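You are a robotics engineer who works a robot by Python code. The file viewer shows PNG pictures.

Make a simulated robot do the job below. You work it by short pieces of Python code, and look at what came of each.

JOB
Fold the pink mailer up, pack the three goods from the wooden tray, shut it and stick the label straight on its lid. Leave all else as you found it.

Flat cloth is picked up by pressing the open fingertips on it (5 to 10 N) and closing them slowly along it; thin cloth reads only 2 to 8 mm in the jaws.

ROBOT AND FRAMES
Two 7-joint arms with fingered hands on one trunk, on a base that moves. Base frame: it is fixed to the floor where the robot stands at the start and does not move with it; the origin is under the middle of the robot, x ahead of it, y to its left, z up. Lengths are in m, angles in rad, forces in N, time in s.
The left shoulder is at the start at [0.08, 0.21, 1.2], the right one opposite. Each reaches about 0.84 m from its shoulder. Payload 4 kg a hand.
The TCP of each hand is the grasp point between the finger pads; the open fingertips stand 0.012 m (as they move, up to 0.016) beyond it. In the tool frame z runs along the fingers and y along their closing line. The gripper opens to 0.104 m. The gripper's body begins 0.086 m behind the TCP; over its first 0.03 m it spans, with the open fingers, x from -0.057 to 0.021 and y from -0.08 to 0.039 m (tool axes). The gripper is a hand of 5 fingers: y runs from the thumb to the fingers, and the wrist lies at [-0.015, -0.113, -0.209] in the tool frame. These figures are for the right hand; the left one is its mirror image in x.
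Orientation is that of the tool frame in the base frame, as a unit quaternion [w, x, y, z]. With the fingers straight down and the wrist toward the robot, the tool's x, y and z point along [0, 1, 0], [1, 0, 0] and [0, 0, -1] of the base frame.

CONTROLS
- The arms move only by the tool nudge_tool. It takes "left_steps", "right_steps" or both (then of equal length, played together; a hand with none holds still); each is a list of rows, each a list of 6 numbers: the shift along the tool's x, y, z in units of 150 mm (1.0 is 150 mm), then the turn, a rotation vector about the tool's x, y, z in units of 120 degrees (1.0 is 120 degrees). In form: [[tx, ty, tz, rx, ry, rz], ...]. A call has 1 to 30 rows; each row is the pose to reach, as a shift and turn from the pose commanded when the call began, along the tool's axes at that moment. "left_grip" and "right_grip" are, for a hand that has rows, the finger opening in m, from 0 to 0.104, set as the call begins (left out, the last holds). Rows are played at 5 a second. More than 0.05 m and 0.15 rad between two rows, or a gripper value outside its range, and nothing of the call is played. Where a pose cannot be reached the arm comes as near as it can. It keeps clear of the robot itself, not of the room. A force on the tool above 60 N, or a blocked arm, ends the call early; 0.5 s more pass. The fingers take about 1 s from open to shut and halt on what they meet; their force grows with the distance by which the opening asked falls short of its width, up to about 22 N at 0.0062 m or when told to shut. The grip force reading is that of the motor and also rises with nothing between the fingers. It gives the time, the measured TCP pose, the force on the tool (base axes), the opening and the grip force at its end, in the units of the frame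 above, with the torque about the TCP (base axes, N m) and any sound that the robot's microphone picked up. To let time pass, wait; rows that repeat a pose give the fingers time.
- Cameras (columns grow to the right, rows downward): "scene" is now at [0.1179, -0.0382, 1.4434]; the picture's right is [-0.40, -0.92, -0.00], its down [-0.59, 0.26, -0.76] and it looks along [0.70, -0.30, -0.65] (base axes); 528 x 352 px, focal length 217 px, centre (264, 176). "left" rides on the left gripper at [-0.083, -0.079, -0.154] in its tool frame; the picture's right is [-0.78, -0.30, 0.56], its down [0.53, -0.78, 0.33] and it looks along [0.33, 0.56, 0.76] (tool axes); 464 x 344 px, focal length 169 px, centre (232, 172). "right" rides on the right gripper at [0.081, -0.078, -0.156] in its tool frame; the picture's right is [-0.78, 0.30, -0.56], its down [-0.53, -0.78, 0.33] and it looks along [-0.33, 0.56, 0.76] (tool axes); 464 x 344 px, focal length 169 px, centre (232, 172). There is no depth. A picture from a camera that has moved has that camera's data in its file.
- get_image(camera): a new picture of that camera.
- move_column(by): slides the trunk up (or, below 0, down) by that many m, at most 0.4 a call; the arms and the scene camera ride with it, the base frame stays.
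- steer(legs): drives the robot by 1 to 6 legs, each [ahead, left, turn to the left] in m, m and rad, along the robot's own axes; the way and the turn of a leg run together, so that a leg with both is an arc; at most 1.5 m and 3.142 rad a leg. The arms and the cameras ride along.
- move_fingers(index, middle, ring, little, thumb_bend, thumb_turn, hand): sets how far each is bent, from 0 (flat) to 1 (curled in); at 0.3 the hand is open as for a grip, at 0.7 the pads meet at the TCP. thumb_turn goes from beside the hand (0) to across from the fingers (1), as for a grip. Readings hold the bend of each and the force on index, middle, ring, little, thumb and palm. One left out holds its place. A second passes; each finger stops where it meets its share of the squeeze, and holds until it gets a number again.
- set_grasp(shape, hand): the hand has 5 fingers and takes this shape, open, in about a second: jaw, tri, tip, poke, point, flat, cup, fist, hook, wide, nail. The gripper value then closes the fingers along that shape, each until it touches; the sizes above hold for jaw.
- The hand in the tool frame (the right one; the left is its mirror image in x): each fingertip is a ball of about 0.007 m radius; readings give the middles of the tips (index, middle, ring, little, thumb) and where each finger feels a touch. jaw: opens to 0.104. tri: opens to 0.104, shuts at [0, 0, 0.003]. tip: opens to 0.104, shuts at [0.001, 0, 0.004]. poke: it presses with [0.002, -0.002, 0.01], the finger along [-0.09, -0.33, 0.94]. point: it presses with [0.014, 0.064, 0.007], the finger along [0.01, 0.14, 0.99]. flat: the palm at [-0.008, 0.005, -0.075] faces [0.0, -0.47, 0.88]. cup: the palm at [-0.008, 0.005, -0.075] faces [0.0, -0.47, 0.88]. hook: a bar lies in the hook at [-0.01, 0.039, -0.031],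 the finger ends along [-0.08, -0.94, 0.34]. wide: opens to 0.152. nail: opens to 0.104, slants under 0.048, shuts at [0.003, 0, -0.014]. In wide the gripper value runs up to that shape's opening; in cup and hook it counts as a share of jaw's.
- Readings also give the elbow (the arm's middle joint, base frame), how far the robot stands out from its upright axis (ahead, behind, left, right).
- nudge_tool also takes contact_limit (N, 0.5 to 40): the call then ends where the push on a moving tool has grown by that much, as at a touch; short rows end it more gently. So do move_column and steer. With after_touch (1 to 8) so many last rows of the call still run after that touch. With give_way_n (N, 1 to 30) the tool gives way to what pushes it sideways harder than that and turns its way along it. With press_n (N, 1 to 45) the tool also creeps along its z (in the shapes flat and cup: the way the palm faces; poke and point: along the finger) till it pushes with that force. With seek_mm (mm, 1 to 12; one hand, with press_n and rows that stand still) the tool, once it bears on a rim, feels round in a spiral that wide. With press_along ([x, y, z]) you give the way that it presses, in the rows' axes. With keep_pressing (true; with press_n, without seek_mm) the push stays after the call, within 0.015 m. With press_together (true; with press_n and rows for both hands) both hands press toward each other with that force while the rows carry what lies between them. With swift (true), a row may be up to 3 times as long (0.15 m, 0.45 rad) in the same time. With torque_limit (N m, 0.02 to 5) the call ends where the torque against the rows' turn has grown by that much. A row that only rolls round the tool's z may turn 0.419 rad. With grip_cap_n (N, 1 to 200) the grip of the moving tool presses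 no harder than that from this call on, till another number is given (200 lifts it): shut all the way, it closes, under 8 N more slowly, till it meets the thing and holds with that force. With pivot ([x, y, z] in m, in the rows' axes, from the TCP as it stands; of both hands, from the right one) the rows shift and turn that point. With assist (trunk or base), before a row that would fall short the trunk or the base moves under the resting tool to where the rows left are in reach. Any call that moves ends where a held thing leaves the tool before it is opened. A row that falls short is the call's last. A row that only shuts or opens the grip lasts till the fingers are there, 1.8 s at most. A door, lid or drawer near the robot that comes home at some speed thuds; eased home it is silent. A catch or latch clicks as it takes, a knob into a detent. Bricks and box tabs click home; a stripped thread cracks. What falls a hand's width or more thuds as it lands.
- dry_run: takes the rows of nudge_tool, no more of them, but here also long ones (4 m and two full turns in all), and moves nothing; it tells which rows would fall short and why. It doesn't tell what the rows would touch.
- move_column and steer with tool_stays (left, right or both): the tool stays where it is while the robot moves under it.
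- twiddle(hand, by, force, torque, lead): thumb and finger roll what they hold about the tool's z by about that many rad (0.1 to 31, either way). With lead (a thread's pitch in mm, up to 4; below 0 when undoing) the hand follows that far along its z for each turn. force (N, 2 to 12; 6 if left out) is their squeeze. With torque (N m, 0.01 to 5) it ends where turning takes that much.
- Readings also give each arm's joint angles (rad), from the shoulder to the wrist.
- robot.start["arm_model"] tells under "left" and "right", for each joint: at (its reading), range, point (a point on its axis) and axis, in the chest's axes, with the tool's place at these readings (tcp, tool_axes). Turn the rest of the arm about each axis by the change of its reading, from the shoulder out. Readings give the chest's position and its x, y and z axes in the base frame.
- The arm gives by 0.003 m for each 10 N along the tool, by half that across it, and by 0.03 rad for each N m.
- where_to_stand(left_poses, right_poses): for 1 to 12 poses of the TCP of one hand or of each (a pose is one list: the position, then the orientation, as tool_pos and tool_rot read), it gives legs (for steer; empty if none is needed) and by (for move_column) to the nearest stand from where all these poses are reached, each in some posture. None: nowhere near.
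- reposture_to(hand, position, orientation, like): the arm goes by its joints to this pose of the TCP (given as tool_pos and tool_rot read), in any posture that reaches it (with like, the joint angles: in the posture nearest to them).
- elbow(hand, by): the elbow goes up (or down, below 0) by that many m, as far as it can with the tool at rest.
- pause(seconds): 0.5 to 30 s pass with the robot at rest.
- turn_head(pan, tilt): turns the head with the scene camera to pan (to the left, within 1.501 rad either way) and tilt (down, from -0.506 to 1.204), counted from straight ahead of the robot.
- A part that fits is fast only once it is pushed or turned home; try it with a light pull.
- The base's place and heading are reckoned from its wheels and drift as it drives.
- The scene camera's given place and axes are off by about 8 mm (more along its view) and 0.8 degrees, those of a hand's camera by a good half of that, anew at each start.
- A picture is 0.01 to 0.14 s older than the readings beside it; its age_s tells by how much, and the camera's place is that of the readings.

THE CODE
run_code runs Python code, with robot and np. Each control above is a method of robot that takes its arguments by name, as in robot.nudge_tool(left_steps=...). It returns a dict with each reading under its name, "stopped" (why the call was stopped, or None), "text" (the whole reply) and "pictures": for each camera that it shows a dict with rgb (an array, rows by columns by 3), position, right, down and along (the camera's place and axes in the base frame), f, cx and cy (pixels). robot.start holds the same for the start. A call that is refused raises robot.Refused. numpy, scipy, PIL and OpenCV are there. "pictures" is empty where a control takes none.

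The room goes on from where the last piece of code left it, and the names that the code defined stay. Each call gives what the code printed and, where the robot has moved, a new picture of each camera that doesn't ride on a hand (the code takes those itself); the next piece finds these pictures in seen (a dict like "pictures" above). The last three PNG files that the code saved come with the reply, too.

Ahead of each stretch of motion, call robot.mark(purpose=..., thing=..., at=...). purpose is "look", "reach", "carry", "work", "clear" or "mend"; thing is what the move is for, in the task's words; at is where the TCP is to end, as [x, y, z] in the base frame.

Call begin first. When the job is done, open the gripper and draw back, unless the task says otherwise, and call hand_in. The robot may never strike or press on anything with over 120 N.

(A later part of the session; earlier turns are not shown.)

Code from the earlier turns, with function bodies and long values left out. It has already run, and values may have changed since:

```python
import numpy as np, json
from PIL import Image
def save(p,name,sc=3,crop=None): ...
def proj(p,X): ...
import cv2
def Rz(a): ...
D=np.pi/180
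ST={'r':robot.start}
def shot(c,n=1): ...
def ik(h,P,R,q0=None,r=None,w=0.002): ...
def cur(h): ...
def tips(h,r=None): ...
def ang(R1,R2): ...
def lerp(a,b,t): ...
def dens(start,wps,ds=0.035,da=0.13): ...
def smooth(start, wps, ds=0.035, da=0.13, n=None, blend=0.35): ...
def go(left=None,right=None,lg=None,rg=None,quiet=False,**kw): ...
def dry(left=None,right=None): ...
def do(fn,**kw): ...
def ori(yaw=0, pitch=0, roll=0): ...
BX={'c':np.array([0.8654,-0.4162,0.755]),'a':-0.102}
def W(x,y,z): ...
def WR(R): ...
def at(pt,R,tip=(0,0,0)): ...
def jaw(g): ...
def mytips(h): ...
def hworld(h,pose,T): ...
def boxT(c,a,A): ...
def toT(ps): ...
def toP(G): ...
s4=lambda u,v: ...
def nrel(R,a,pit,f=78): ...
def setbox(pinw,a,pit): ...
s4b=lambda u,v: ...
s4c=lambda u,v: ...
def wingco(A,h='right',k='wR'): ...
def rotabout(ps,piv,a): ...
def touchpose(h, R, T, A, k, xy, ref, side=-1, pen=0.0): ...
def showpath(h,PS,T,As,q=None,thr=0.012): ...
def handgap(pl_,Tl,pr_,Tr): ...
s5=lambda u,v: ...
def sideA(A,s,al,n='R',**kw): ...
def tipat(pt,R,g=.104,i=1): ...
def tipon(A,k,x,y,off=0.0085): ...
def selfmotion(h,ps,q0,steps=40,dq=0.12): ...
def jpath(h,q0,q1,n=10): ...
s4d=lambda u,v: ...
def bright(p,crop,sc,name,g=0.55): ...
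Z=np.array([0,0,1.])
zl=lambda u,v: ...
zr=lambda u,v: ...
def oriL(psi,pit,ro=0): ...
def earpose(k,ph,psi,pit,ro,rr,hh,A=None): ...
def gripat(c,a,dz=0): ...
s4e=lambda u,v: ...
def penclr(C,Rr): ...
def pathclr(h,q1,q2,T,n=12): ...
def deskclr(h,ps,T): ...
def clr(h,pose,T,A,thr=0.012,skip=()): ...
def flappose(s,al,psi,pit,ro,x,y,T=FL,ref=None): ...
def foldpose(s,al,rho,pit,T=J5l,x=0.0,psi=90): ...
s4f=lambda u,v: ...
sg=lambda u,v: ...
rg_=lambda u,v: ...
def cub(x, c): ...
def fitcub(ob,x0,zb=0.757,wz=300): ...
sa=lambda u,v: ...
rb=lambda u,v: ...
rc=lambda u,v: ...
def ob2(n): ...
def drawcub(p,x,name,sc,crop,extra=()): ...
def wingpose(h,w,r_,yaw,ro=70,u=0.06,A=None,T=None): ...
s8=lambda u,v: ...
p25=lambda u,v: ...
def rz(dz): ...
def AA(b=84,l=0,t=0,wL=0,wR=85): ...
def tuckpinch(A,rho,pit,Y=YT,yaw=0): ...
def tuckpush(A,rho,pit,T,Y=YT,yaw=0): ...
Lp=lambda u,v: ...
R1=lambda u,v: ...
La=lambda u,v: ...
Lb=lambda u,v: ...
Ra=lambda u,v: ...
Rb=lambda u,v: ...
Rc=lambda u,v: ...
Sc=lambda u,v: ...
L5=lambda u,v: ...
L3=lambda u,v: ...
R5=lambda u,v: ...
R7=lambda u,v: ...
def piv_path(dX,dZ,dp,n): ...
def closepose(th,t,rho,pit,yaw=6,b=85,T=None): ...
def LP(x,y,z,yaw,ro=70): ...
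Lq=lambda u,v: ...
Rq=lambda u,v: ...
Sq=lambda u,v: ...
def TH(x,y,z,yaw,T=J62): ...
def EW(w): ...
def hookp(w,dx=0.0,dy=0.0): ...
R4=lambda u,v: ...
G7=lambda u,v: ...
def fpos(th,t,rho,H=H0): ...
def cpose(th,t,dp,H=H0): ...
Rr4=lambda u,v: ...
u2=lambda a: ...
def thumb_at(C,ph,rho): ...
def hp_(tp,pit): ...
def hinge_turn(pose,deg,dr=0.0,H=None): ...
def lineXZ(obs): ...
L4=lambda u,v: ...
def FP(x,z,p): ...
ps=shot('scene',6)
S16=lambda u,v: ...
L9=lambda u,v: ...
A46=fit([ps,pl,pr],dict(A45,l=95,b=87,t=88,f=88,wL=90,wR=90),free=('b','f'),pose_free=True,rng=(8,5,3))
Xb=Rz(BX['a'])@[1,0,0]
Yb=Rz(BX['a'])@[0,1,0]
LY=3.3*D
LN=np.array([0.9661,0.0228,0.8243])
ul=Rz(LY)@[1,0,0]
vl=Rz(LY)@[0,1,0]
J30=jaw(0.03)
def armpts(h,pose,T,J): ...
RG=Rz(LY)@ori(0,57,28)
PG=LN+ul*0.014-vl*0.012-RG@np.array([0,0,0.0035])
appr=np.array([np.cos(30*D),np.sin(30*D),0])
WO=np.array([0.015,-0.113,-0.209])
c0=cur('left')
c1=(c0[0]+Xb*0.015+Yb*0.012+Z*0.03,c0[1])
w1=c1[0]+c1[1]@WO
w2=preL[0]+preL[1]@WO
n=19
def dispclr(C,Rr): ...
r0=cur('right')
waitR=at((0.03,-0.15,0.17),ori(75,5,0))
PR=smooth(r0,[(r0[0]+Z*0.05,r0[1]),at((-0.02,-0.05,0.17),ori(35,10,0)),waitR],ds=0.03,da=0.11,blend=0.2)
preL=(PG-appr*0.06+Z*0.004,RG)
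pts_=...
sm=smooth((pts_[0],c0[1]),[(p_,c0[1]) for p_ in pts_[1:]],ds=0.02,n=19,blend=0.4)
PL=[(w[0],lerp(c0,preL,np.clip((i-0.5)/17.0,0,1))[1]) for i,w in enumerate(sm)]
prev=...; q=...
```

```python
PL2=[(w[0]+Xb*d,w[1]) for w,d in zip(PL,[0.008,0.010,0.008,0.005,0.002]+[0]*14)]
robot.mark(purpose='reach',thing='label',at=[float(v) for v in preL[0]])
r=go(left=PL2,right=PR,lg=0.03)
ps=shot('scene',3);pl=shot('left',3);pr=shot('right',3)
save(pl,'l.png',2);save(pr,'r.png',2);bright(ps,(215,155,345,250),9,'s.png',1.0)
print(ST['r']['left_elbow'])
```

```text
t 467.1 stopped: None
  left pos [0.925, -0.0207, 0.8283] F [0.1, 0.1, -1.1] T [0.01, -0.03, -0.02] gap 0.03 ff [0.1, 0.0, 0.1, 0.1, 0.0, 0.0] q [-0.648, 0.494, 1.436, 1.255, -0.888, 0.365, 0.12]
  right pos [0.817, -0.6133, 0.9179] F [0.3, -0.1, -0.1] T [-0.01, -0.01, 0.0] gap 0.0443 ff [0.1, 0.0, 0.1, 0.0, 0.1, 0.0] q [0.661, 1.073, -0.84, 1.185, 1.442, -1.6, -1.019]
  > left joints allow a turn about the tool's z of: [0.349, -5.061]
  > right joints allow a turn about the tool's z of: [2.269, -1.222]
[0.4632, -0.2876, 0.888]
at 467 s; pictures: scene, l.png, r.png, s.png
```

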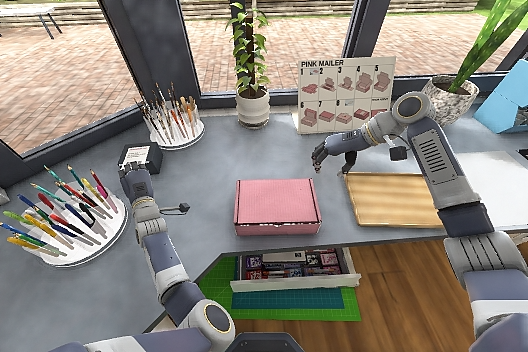

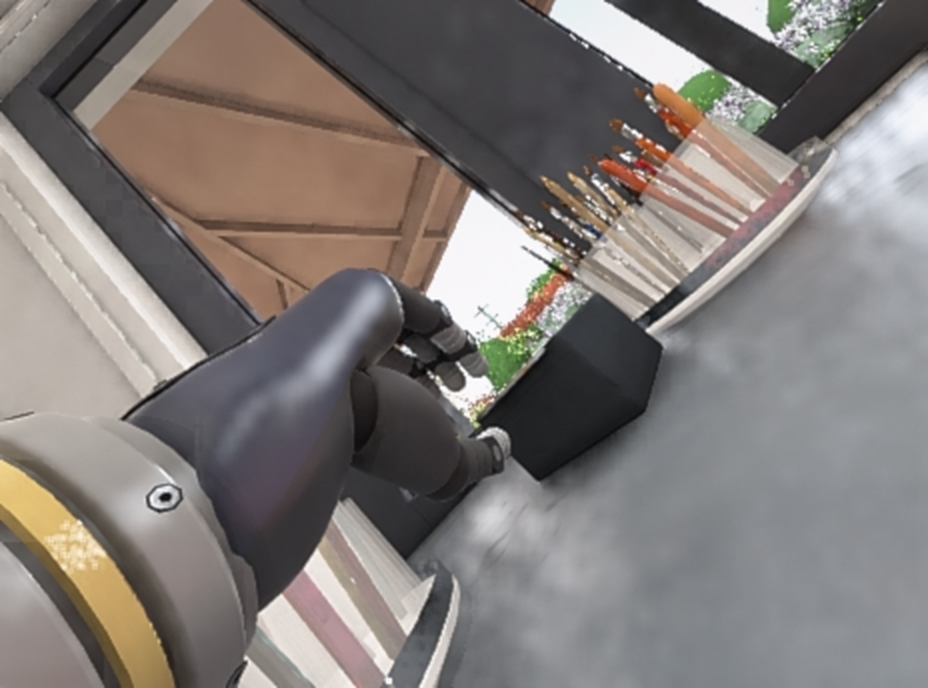

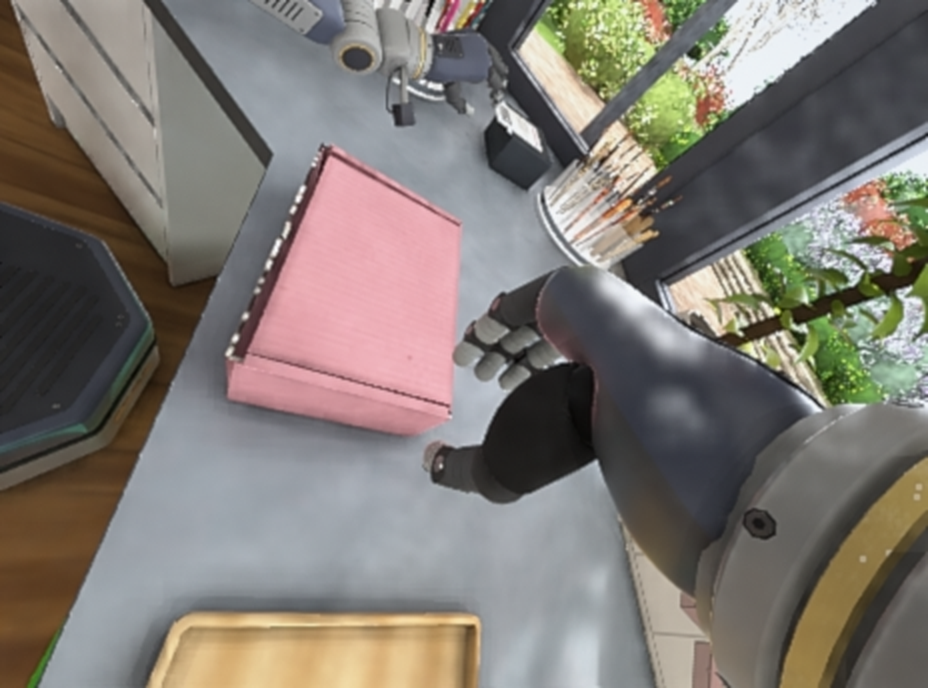

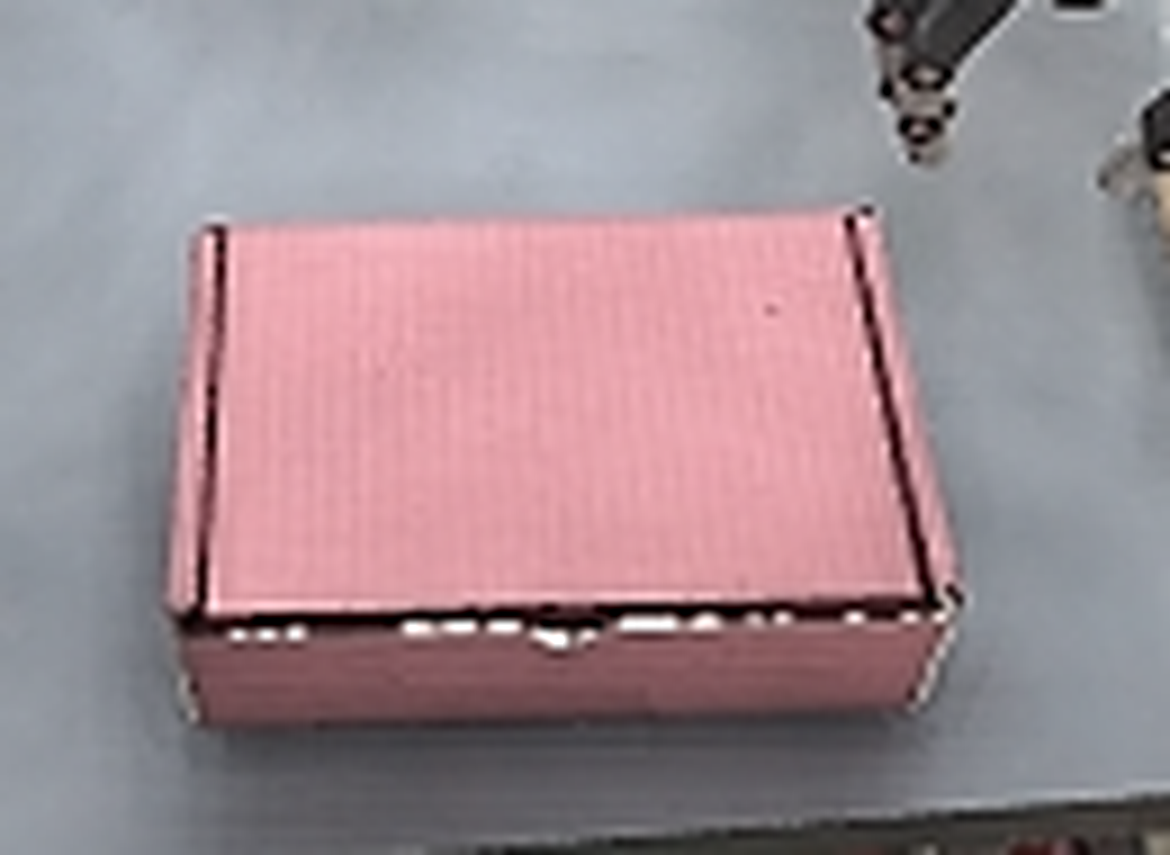

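```python
LBc=[LN-vl*0.039,LN+vl*0.039,LN+vl*0.039+ul*0.115,LN-vl*0.039+ul*0.115]
def drawpoly(p,P,name,sc,crop,g=1.0,closed=True):
    im=Image.fromarray(p['rgb']).crop(crop);im=np.array(im.resize((int(im.width*sc),int(im.height*sc)),Image.LANCZOS)).astype(float)
    im=np.uint8(255*(im/255)**g);ov=im.copy()
    q=[tuple(int(round(v*16)) for v in (proj(p,x)-crop[:2])*sc-0.5) for x in P]
    for i in range(len(q)-(0 if closed else 1)): cv2.line(ov,q[i],q[(i+1)%len(q)],(0,255,0),1,cv2.LINE_AA,4)
    Image.fromarray(cv2.addWeighted(im,0.5,ov,0.5,0)).save(name)
drawpoly(pl,LBc,'l.png',9,(210,135,340,250),0.6);drawpoly(pr,LBc,'r.png',14,(215,25,290,100),0.8);drawpoly(ps,LBc,'s.png',14,(110,135,175,195),0.8)
print(np.round(pl['position'],3),np.round(tips('left'),4))
```

```text
[ 0.808 -0.165  0.823] [[ 0.942  -0.0229  0.8435]
 [ 0.9348 -0.0091  0.8473]
 [ 0.9276  0.0034  0.8543]
 [ 0.9122  0.0101  0.8663]
 [ 0.9153 -0.0188  0.808 ]]
at 467 s; pictures: l.png, r.png, s.png
```

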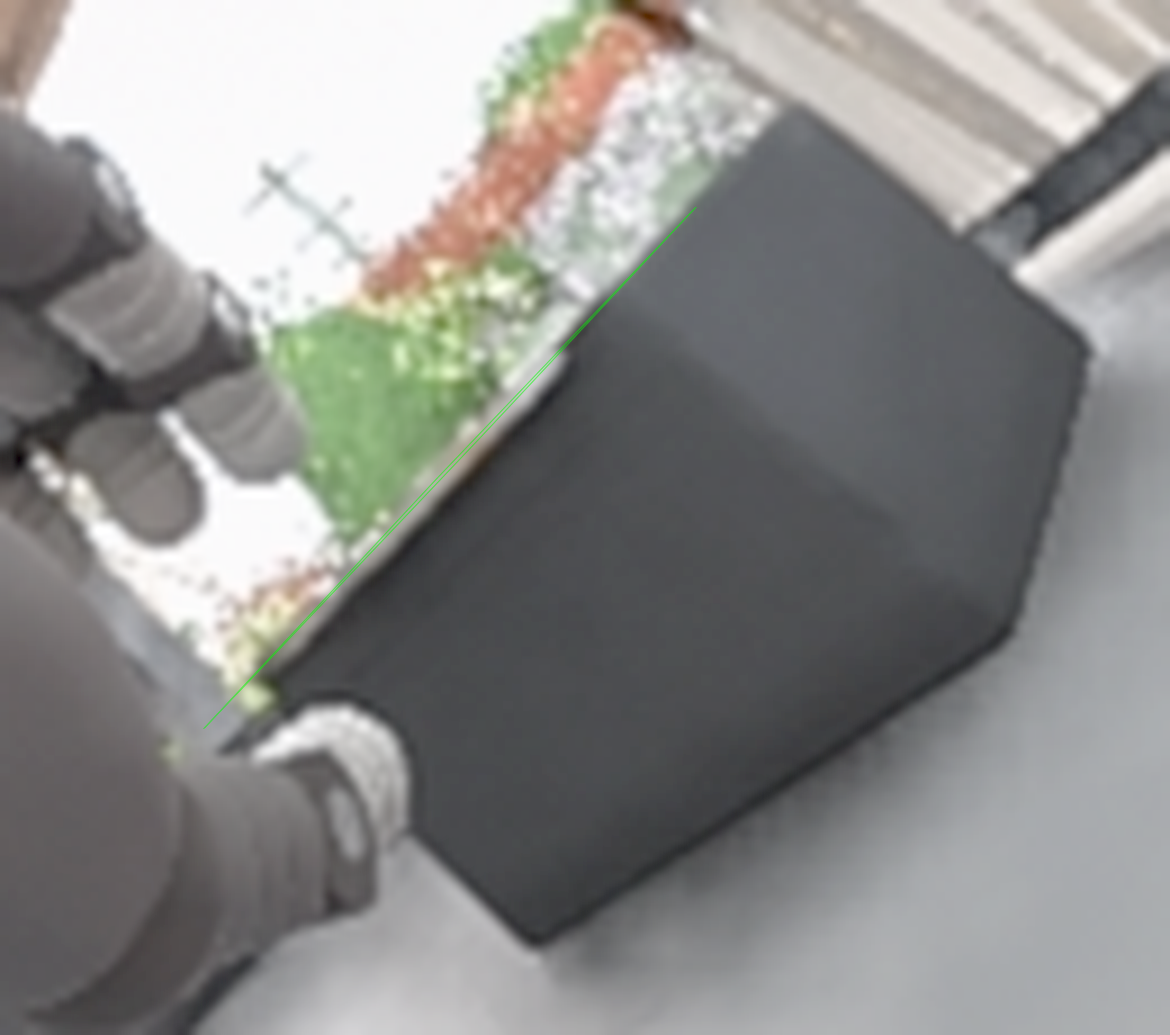

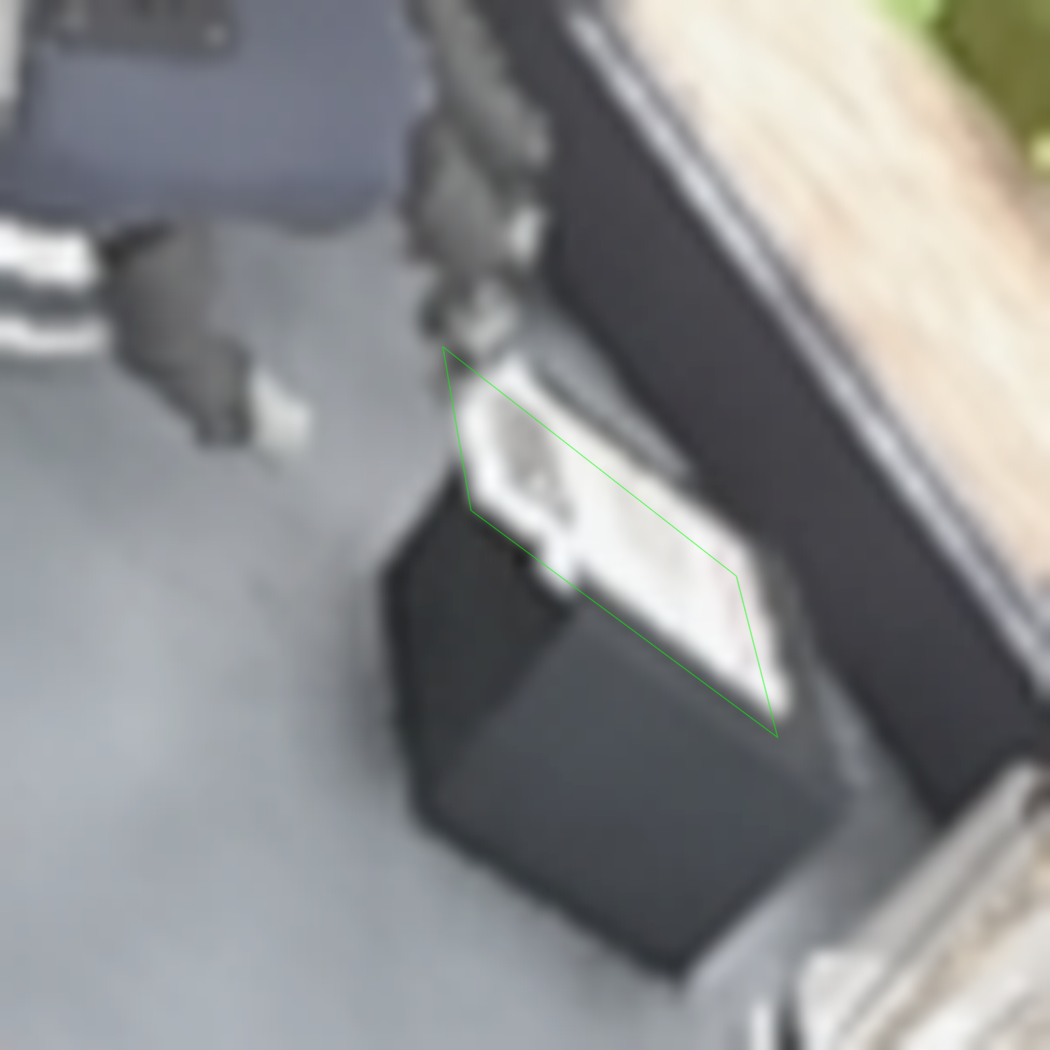

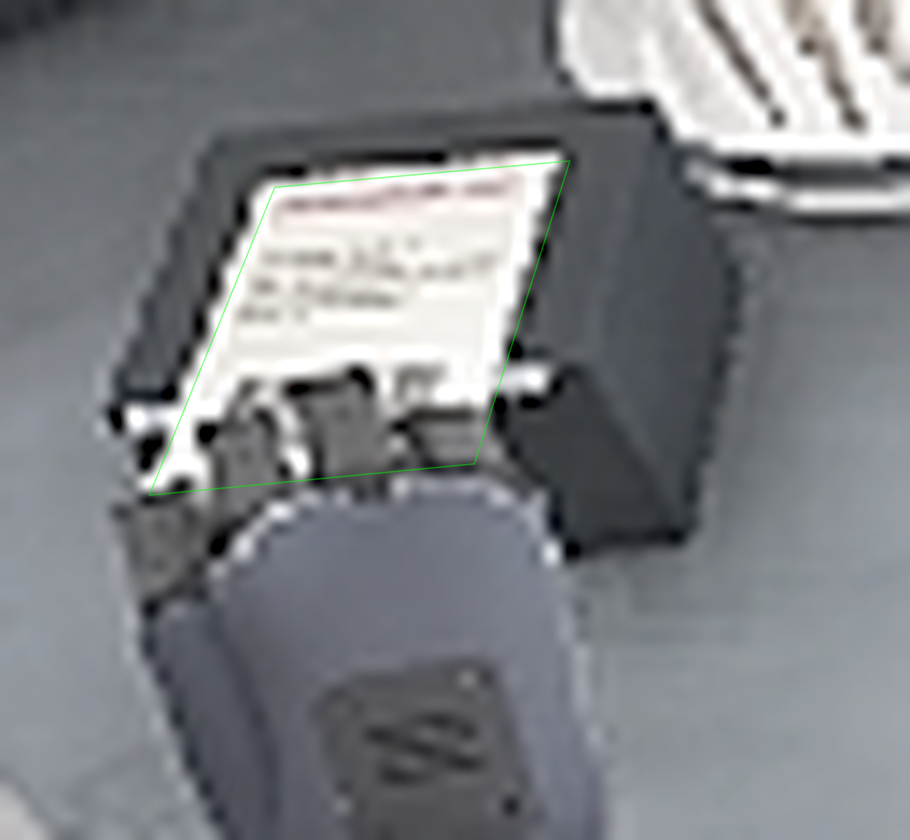

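```python
path=dens(cur('left'),[(PG+Z*0.0005,RG)],ds=0.021)
robot.mark(purpose='reach',thing='label',at=[float(v) for v in PG])
r=go(left=path)
ps=shot('scene',3);pl=shot('left',3);pr=shot('right',3)
drawpoly(pl,LBc,'l.png',8,(190,125,330,260),0.6);drawpoly(pr,LBc,'r.png',14,(215,25,290,100),0.8)
print(np.round((tips('left')-LN)@np.c_[ul,vl,Z],4))
```

```text
t 468.2 stopped: None
  left pos [0.9793, 0.0105, 0.8273] F [0.4, -0.7, -0.3] T [0.04, 0.01, 0.0] gap 0.03 ff [0.0, 0.0, 0.1, 0.0, 0.0, 0.0] q [-0.302, 0.628, 1.234, 1.0, -0.983, 0.429, 0.094]
  right pos [0.8157, -0.6126, 0.918] F [-0.2, -0.2, 0.9] T [0.01, 0.01, 0.02] gap 0.0443 ff [0.0, 0.0, 0.0, 0.1, 0.0, 0.0] q [0.661, 1.073, -0.84, 1.187, 1.442, -1.6, -1.018]
  > left joints allow a turn about the tool's z of: [5.411, -5.061]
[[ 0.0293 -0.0162  0.0183]
 [ 0.0229 -0.002   0.022 ]
 [ 0.0164  0.0109  0.029 ]
 [ 0.0013  0.0183  0.041 ]
 [ 0.0029 -0.0106 -0.0174]]
at 468 s; pictures: scene, l.png, r.png
```

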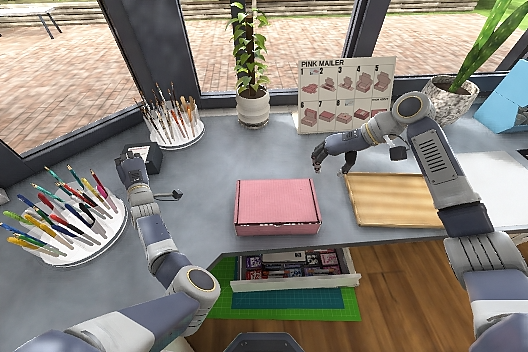

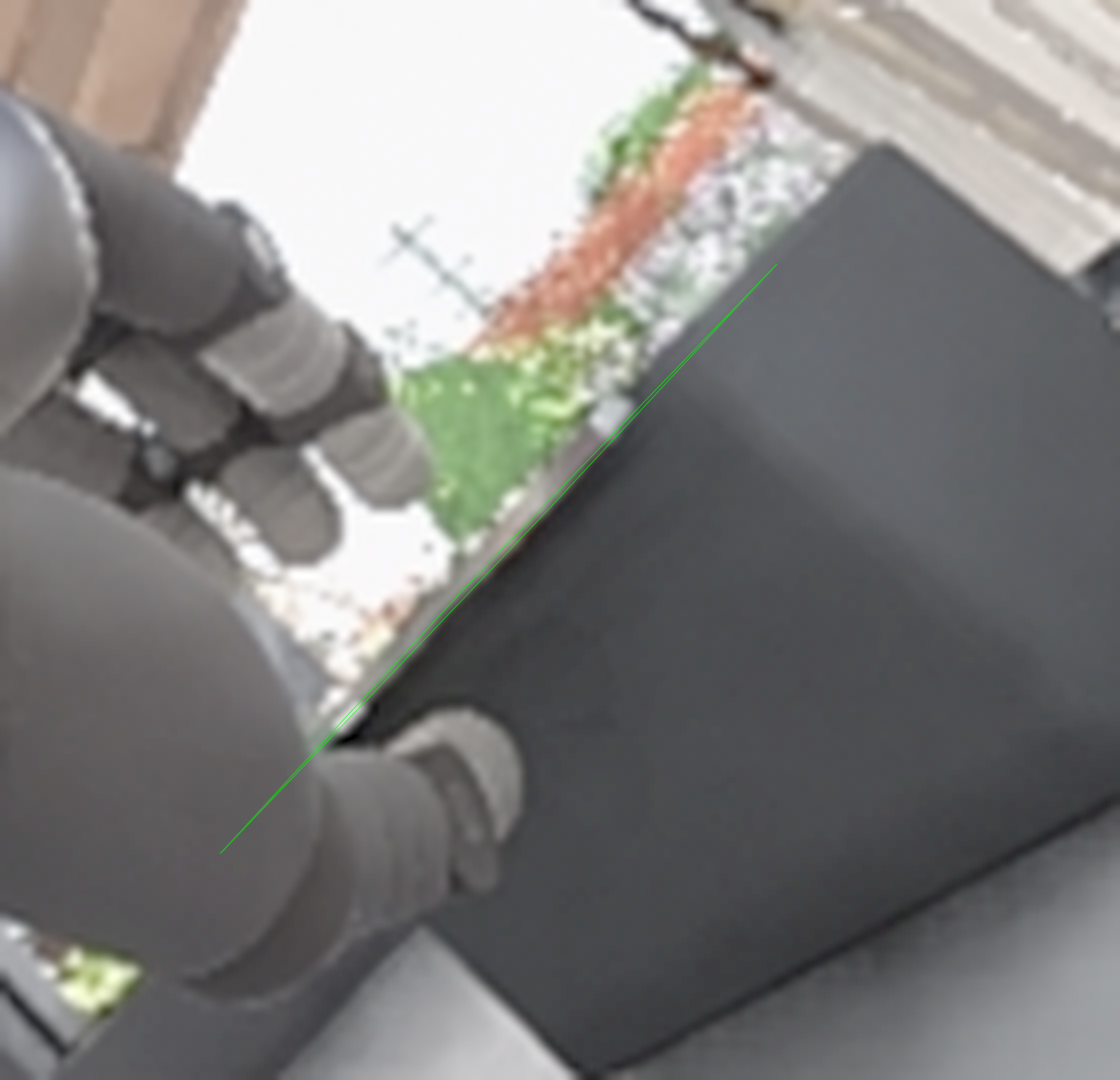

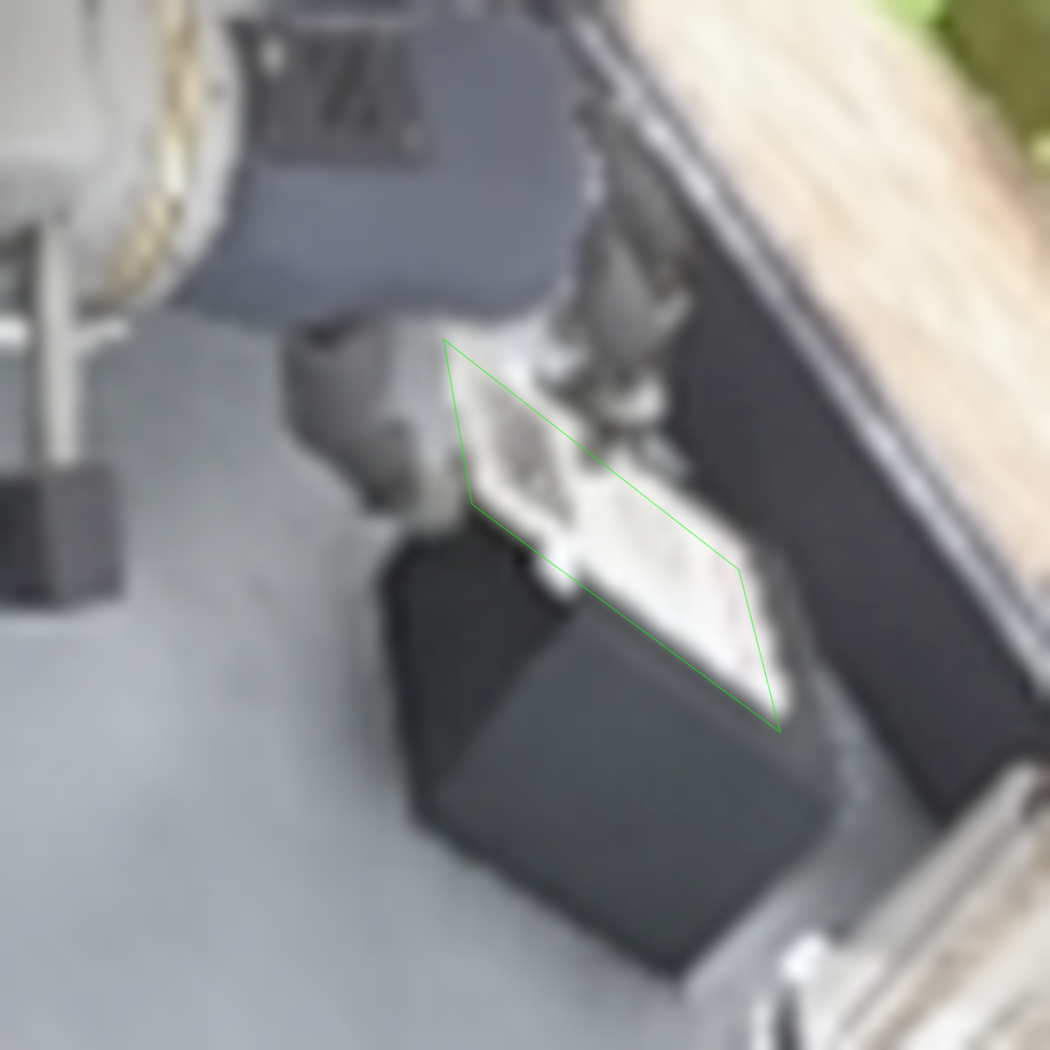

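```python
c0=cur('left');tg=(c0[0]+Z*0.002+ul*0.001,c0[1])
robot.mark(purpose='reach',thing='label',at=[float(v) for v in tg[0]])
r=go(left=[tg]*5,lg=0.0,grip_cap_n=8)
ps=shot('scene',3);pl=shot('left',3);pr=shot('right',3)
drawpoly(pl,LBc,'l.png',8,(190,125,330,260),0.6);drawpoly(pr,LBc,'r.png',14,(215,25,290,100),0.8)
print(np.round((tips('left')-LN)@np.c_[ul,vl,Z],4))
```

```text
t 469.7 stopped: None
  left pos [0.9803, 0.0103, 0.8294] F [0.8, 1.2, 4.0] T [0.01, -0.08, -0.03] gap 0.0022 ff [5.2, 0.3, 0.0, 0.1, 2.4, 0.1] q [-0.302, 0.637, 1.237, 1.0, -0.979, 0.422, 0.087]
  right pos [0.8156, -0.6128, 0.918] F [0.3, -0.2, -0.1] T [-0.03, -0.01, -0.01] gap 0.0443 ff [0.0, 0.0, 0.0, 0.1, 0.0, 0.1] q [0.661, 1.073, -0.84, 1.185, 1.442, -1.6, -1.019]
  > left_mean force: [0.32, 0.31, 0.64]
  > left_touch: [[-0.0067, 0.002, 0.0069], [0.0094, -0.0015, 0.0051], -, -, [0.0012, -0.0059, -0.0066]]
  > right_mean force: [-0.05, -0.25, 0.07]
  > left joints allow a turn about the tool's z of: [5.411, -5.061]
[[ 0.0229 -0.0167  0.0082]
 [ 0.0129 -0.0024  0.0096]
 [ 0.0022  0.0104  0.0122]
 [-0.012   0.0187  0.0232]
 [ 0.0106 -0.0119 -0.0033]]
at 470 s; pictures: scene, l.png, r.png
```

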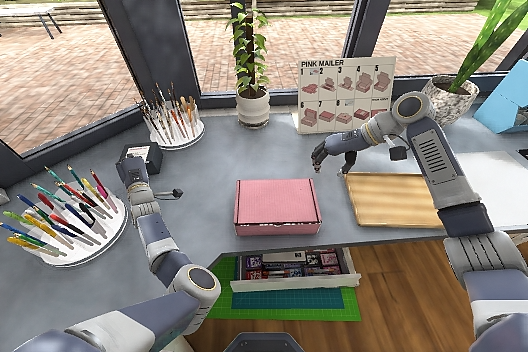

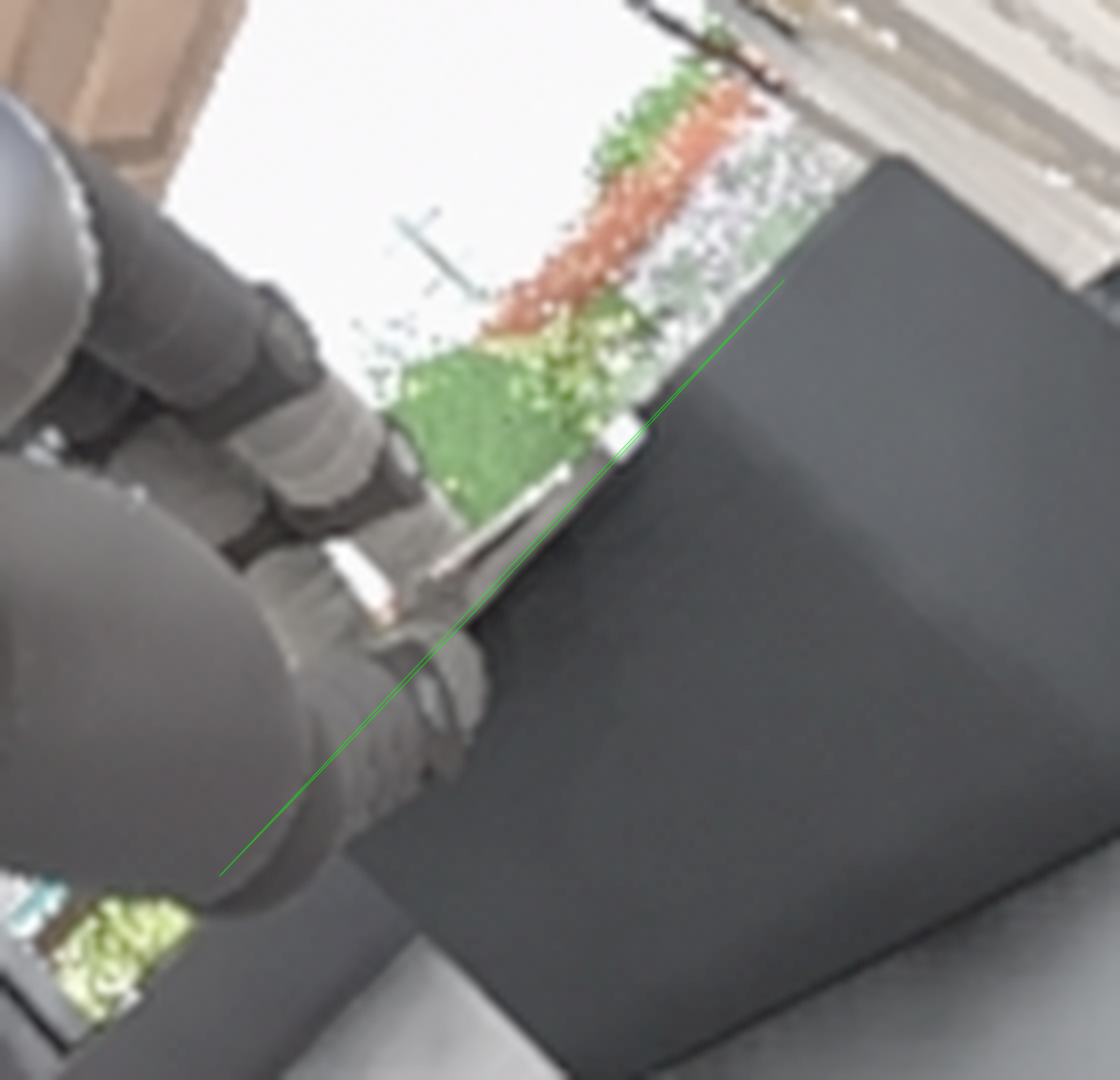

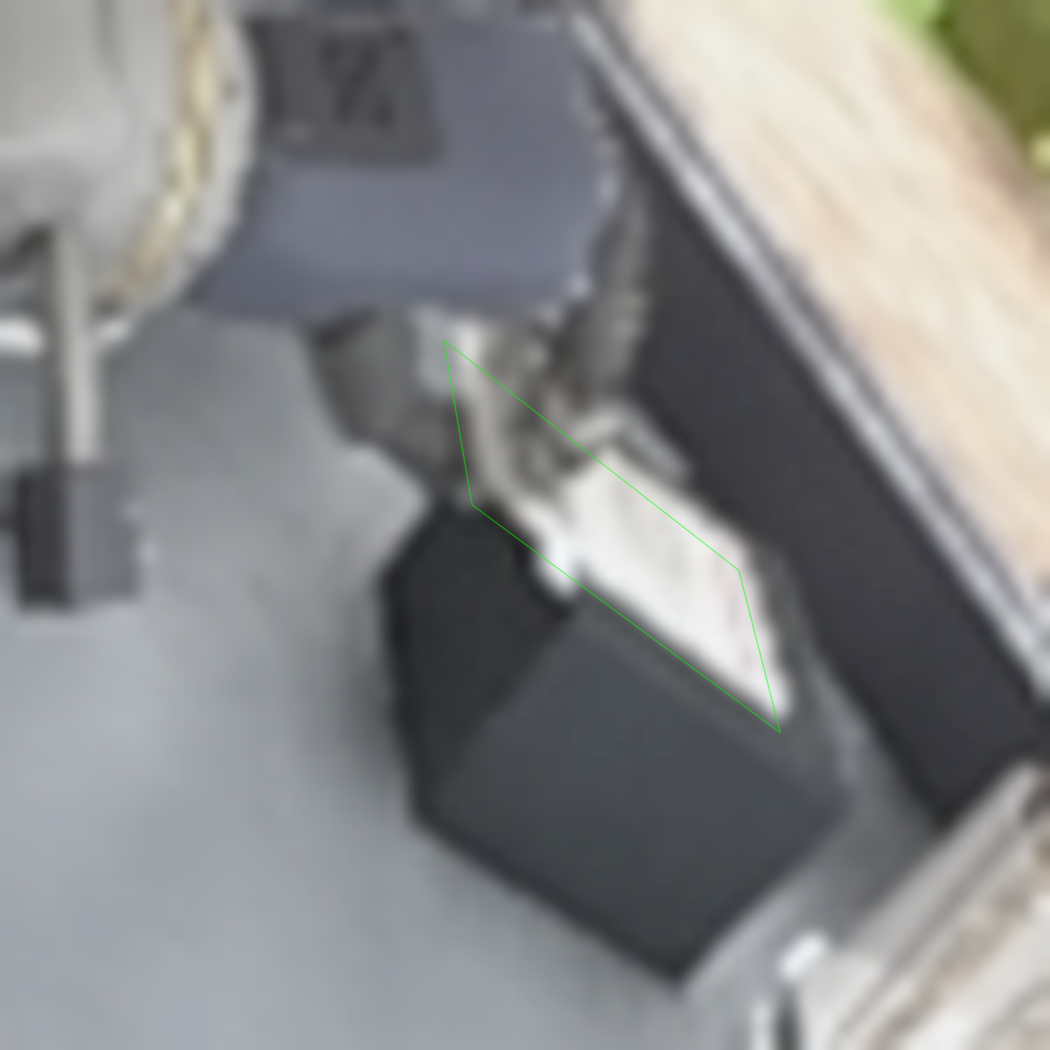

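```python
c0=cur('left')
path=[(c0[0]+(ul*0.2+Z*0.574)*s,c0[1]) for s in (0.012,0.024,0.036,0.048)]
robot.mark(purpose='carry',thing='label',at=[float(v) for v in path[-1][0]])
r=go(left=path+[path[-1]])
ps=shot('scene',2);pl=shot('left',2);pr=shot('right',2)
drawpoly(pl,LBc,'l.png',6,(190,125,370,290),0.6);drawpoly(pr,LBc,'r.png',14,(215,15,290,100),0.8)
print(np.round((tips('left')-LN)@np.c_[ul,vl,Z],4))
```

```text
t 470.9 stopped: None
  left pos [0.988, 0.0103, 0.8563] F [0.8, -0.1, -0.1] T [-0.01, 0.01, 0.02] gap 0.0002 ff [2.2, 0.3, 0.4, 0.0, 4.0, 0.0] q [-0.295, 0.648, 1.164, 1.058, -1.007, 0.332, 0.147]
  right pos [0.8158, -0.6127, 0.9179] F [-0.1, -0.6, -0.2] T [0.04, 0.01, 0.0] gap 0.0443 ff [0.1, 0.1, 0.0, 0.1, 0.0, 0.0] q [0.661, 1.073, -0.84, 1.185, 1.442, -1.6, -1.019]
  > left_touch: [[-0.0041, -0.0019, 0.0052], [0.0076, -0.0042, 0.0012], [0.0263, -0.0075, -0.0029], -, [0.0011, -0.0028, 0.0032]]
  > left joints allow a turn about the tool's z of: [5.585, -5.236]
[[ 0.0282 -0.0172  0.0313]
 [ 0.0205 -0.0042  0.0353]
 [ 0.0098  0.0097  0.0372]
 [-0.0031  0.0172  0.0504]
 [ 0.0179 -0.0131  0.0235]]
at 471 s; pictures: scene, l.png, r.png
```

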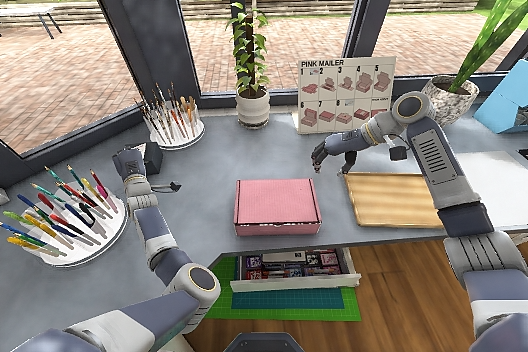

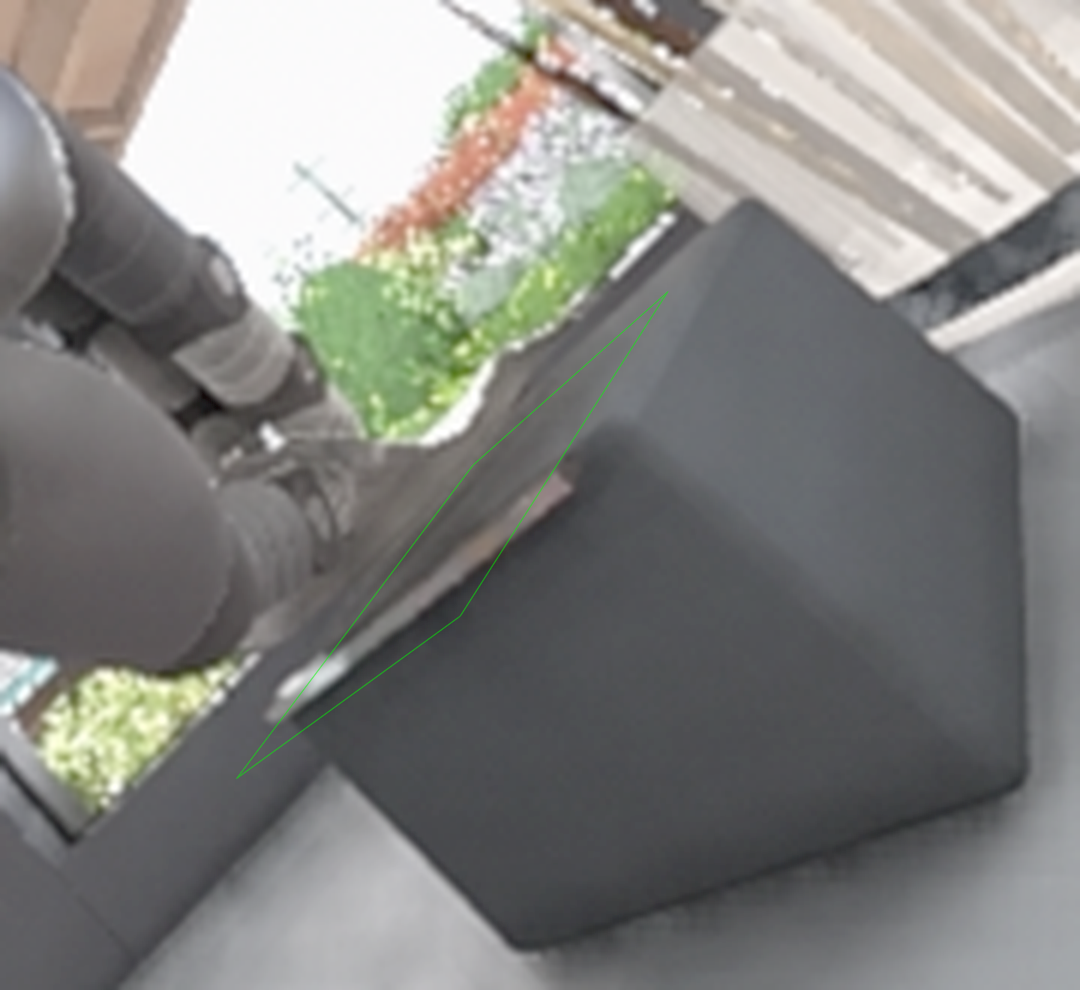

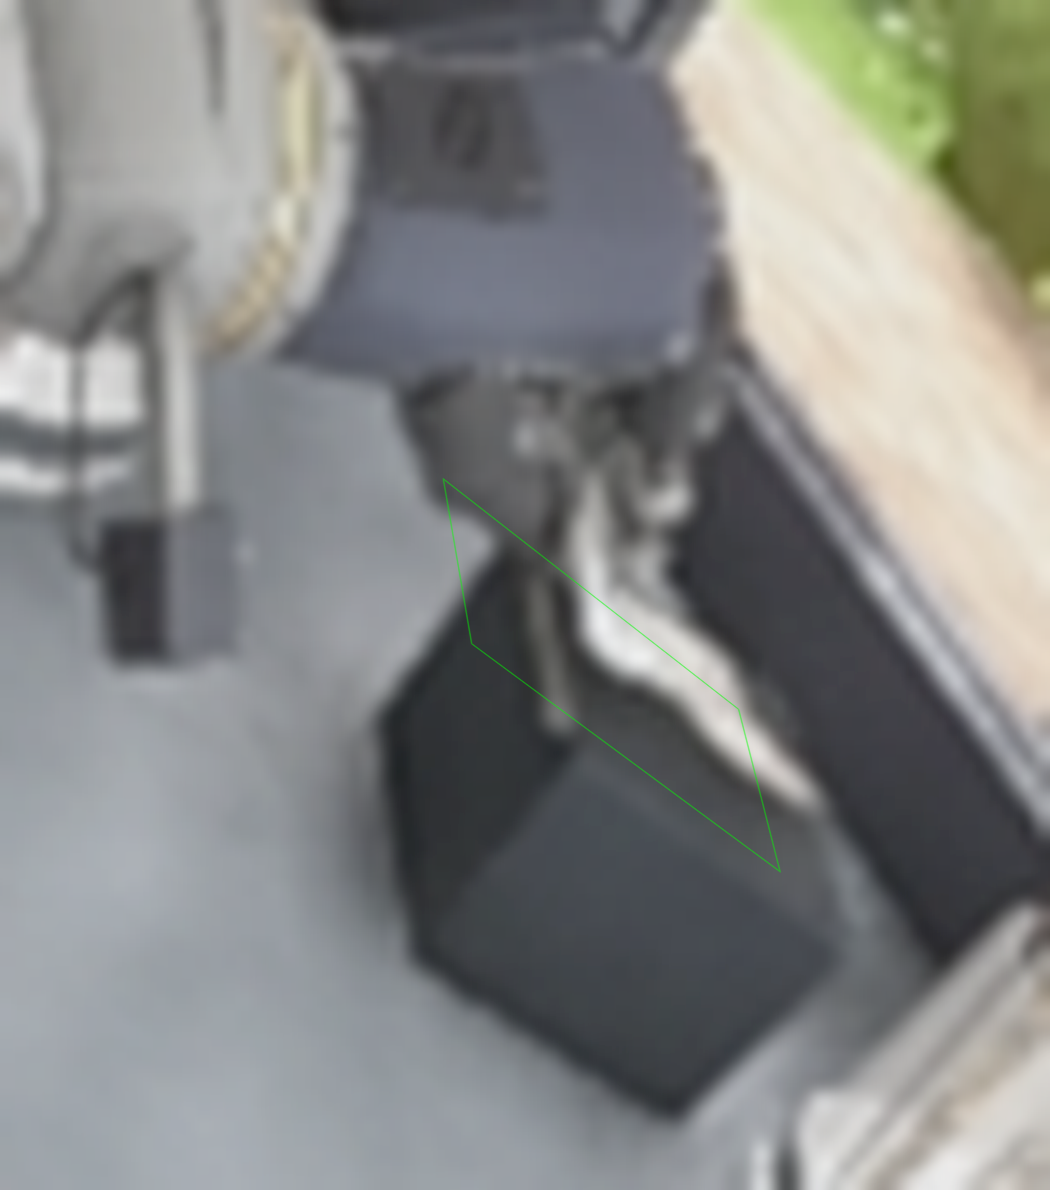

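```python
r=do('pause',seconds=0.5)
ps=shot('scene',3);pl=shot('left',3);pr=shot('right',3)
bright(pl,(205,140,325,260),9,'l.png',0.5);bright(pr,(235,30,290,85),18,'r.png',0.9);bright(ps,(105,130,175,190),14,'s.png',0.9)
print(np.round((tips('left')-LN)@np.c_[ul,vl,Z],4))
```

```text
t 471.4 stopped: None
  left pos [0.9878, 0.0103, 0.8562] F [0.6, -0.1, 0.9] T [0.0, -0.02, -0.02] gap 0.0002 ff [1.2, 0.0, 0.1, 0.1, 2.2, 0.1] q [-0.295, 0.648, 1.166, 1.058, -1.005, 0.333, 0.145]
  right pos [0.8157, -0.6127, 0.918] F [0.3, 1.0, -0.1] T [-0.02, -0.01, 0.0] gap 0.0443 ff [0.1, 0.1, 0.0, 0.0, 0.1, 0.0] q [0.661, 1.073, -0.84, 1.187, 1.442, -1.6, -1.019]
  > left_mean force: [-0.27, 0.22, -0.06]
  > left_touch: [[-0.003, -0.0018, 0.0033], -, -, -, [0.001, -0.0034, 0.0048]]
  > right_mean force: [-0.02, 0.08, -0.29]
[[ 0.028  -0.0172  0.0312]
 [ 0.0204 -0.0033  0.0363]
 [ 0.0096  0.0106  0.0385]
 [-0.0033  0.0172  0.0503]
 [ 0.0179 -0.0123  0.0224]]
at 471 s; pictures: scene, l.png, r.png, s.png
```

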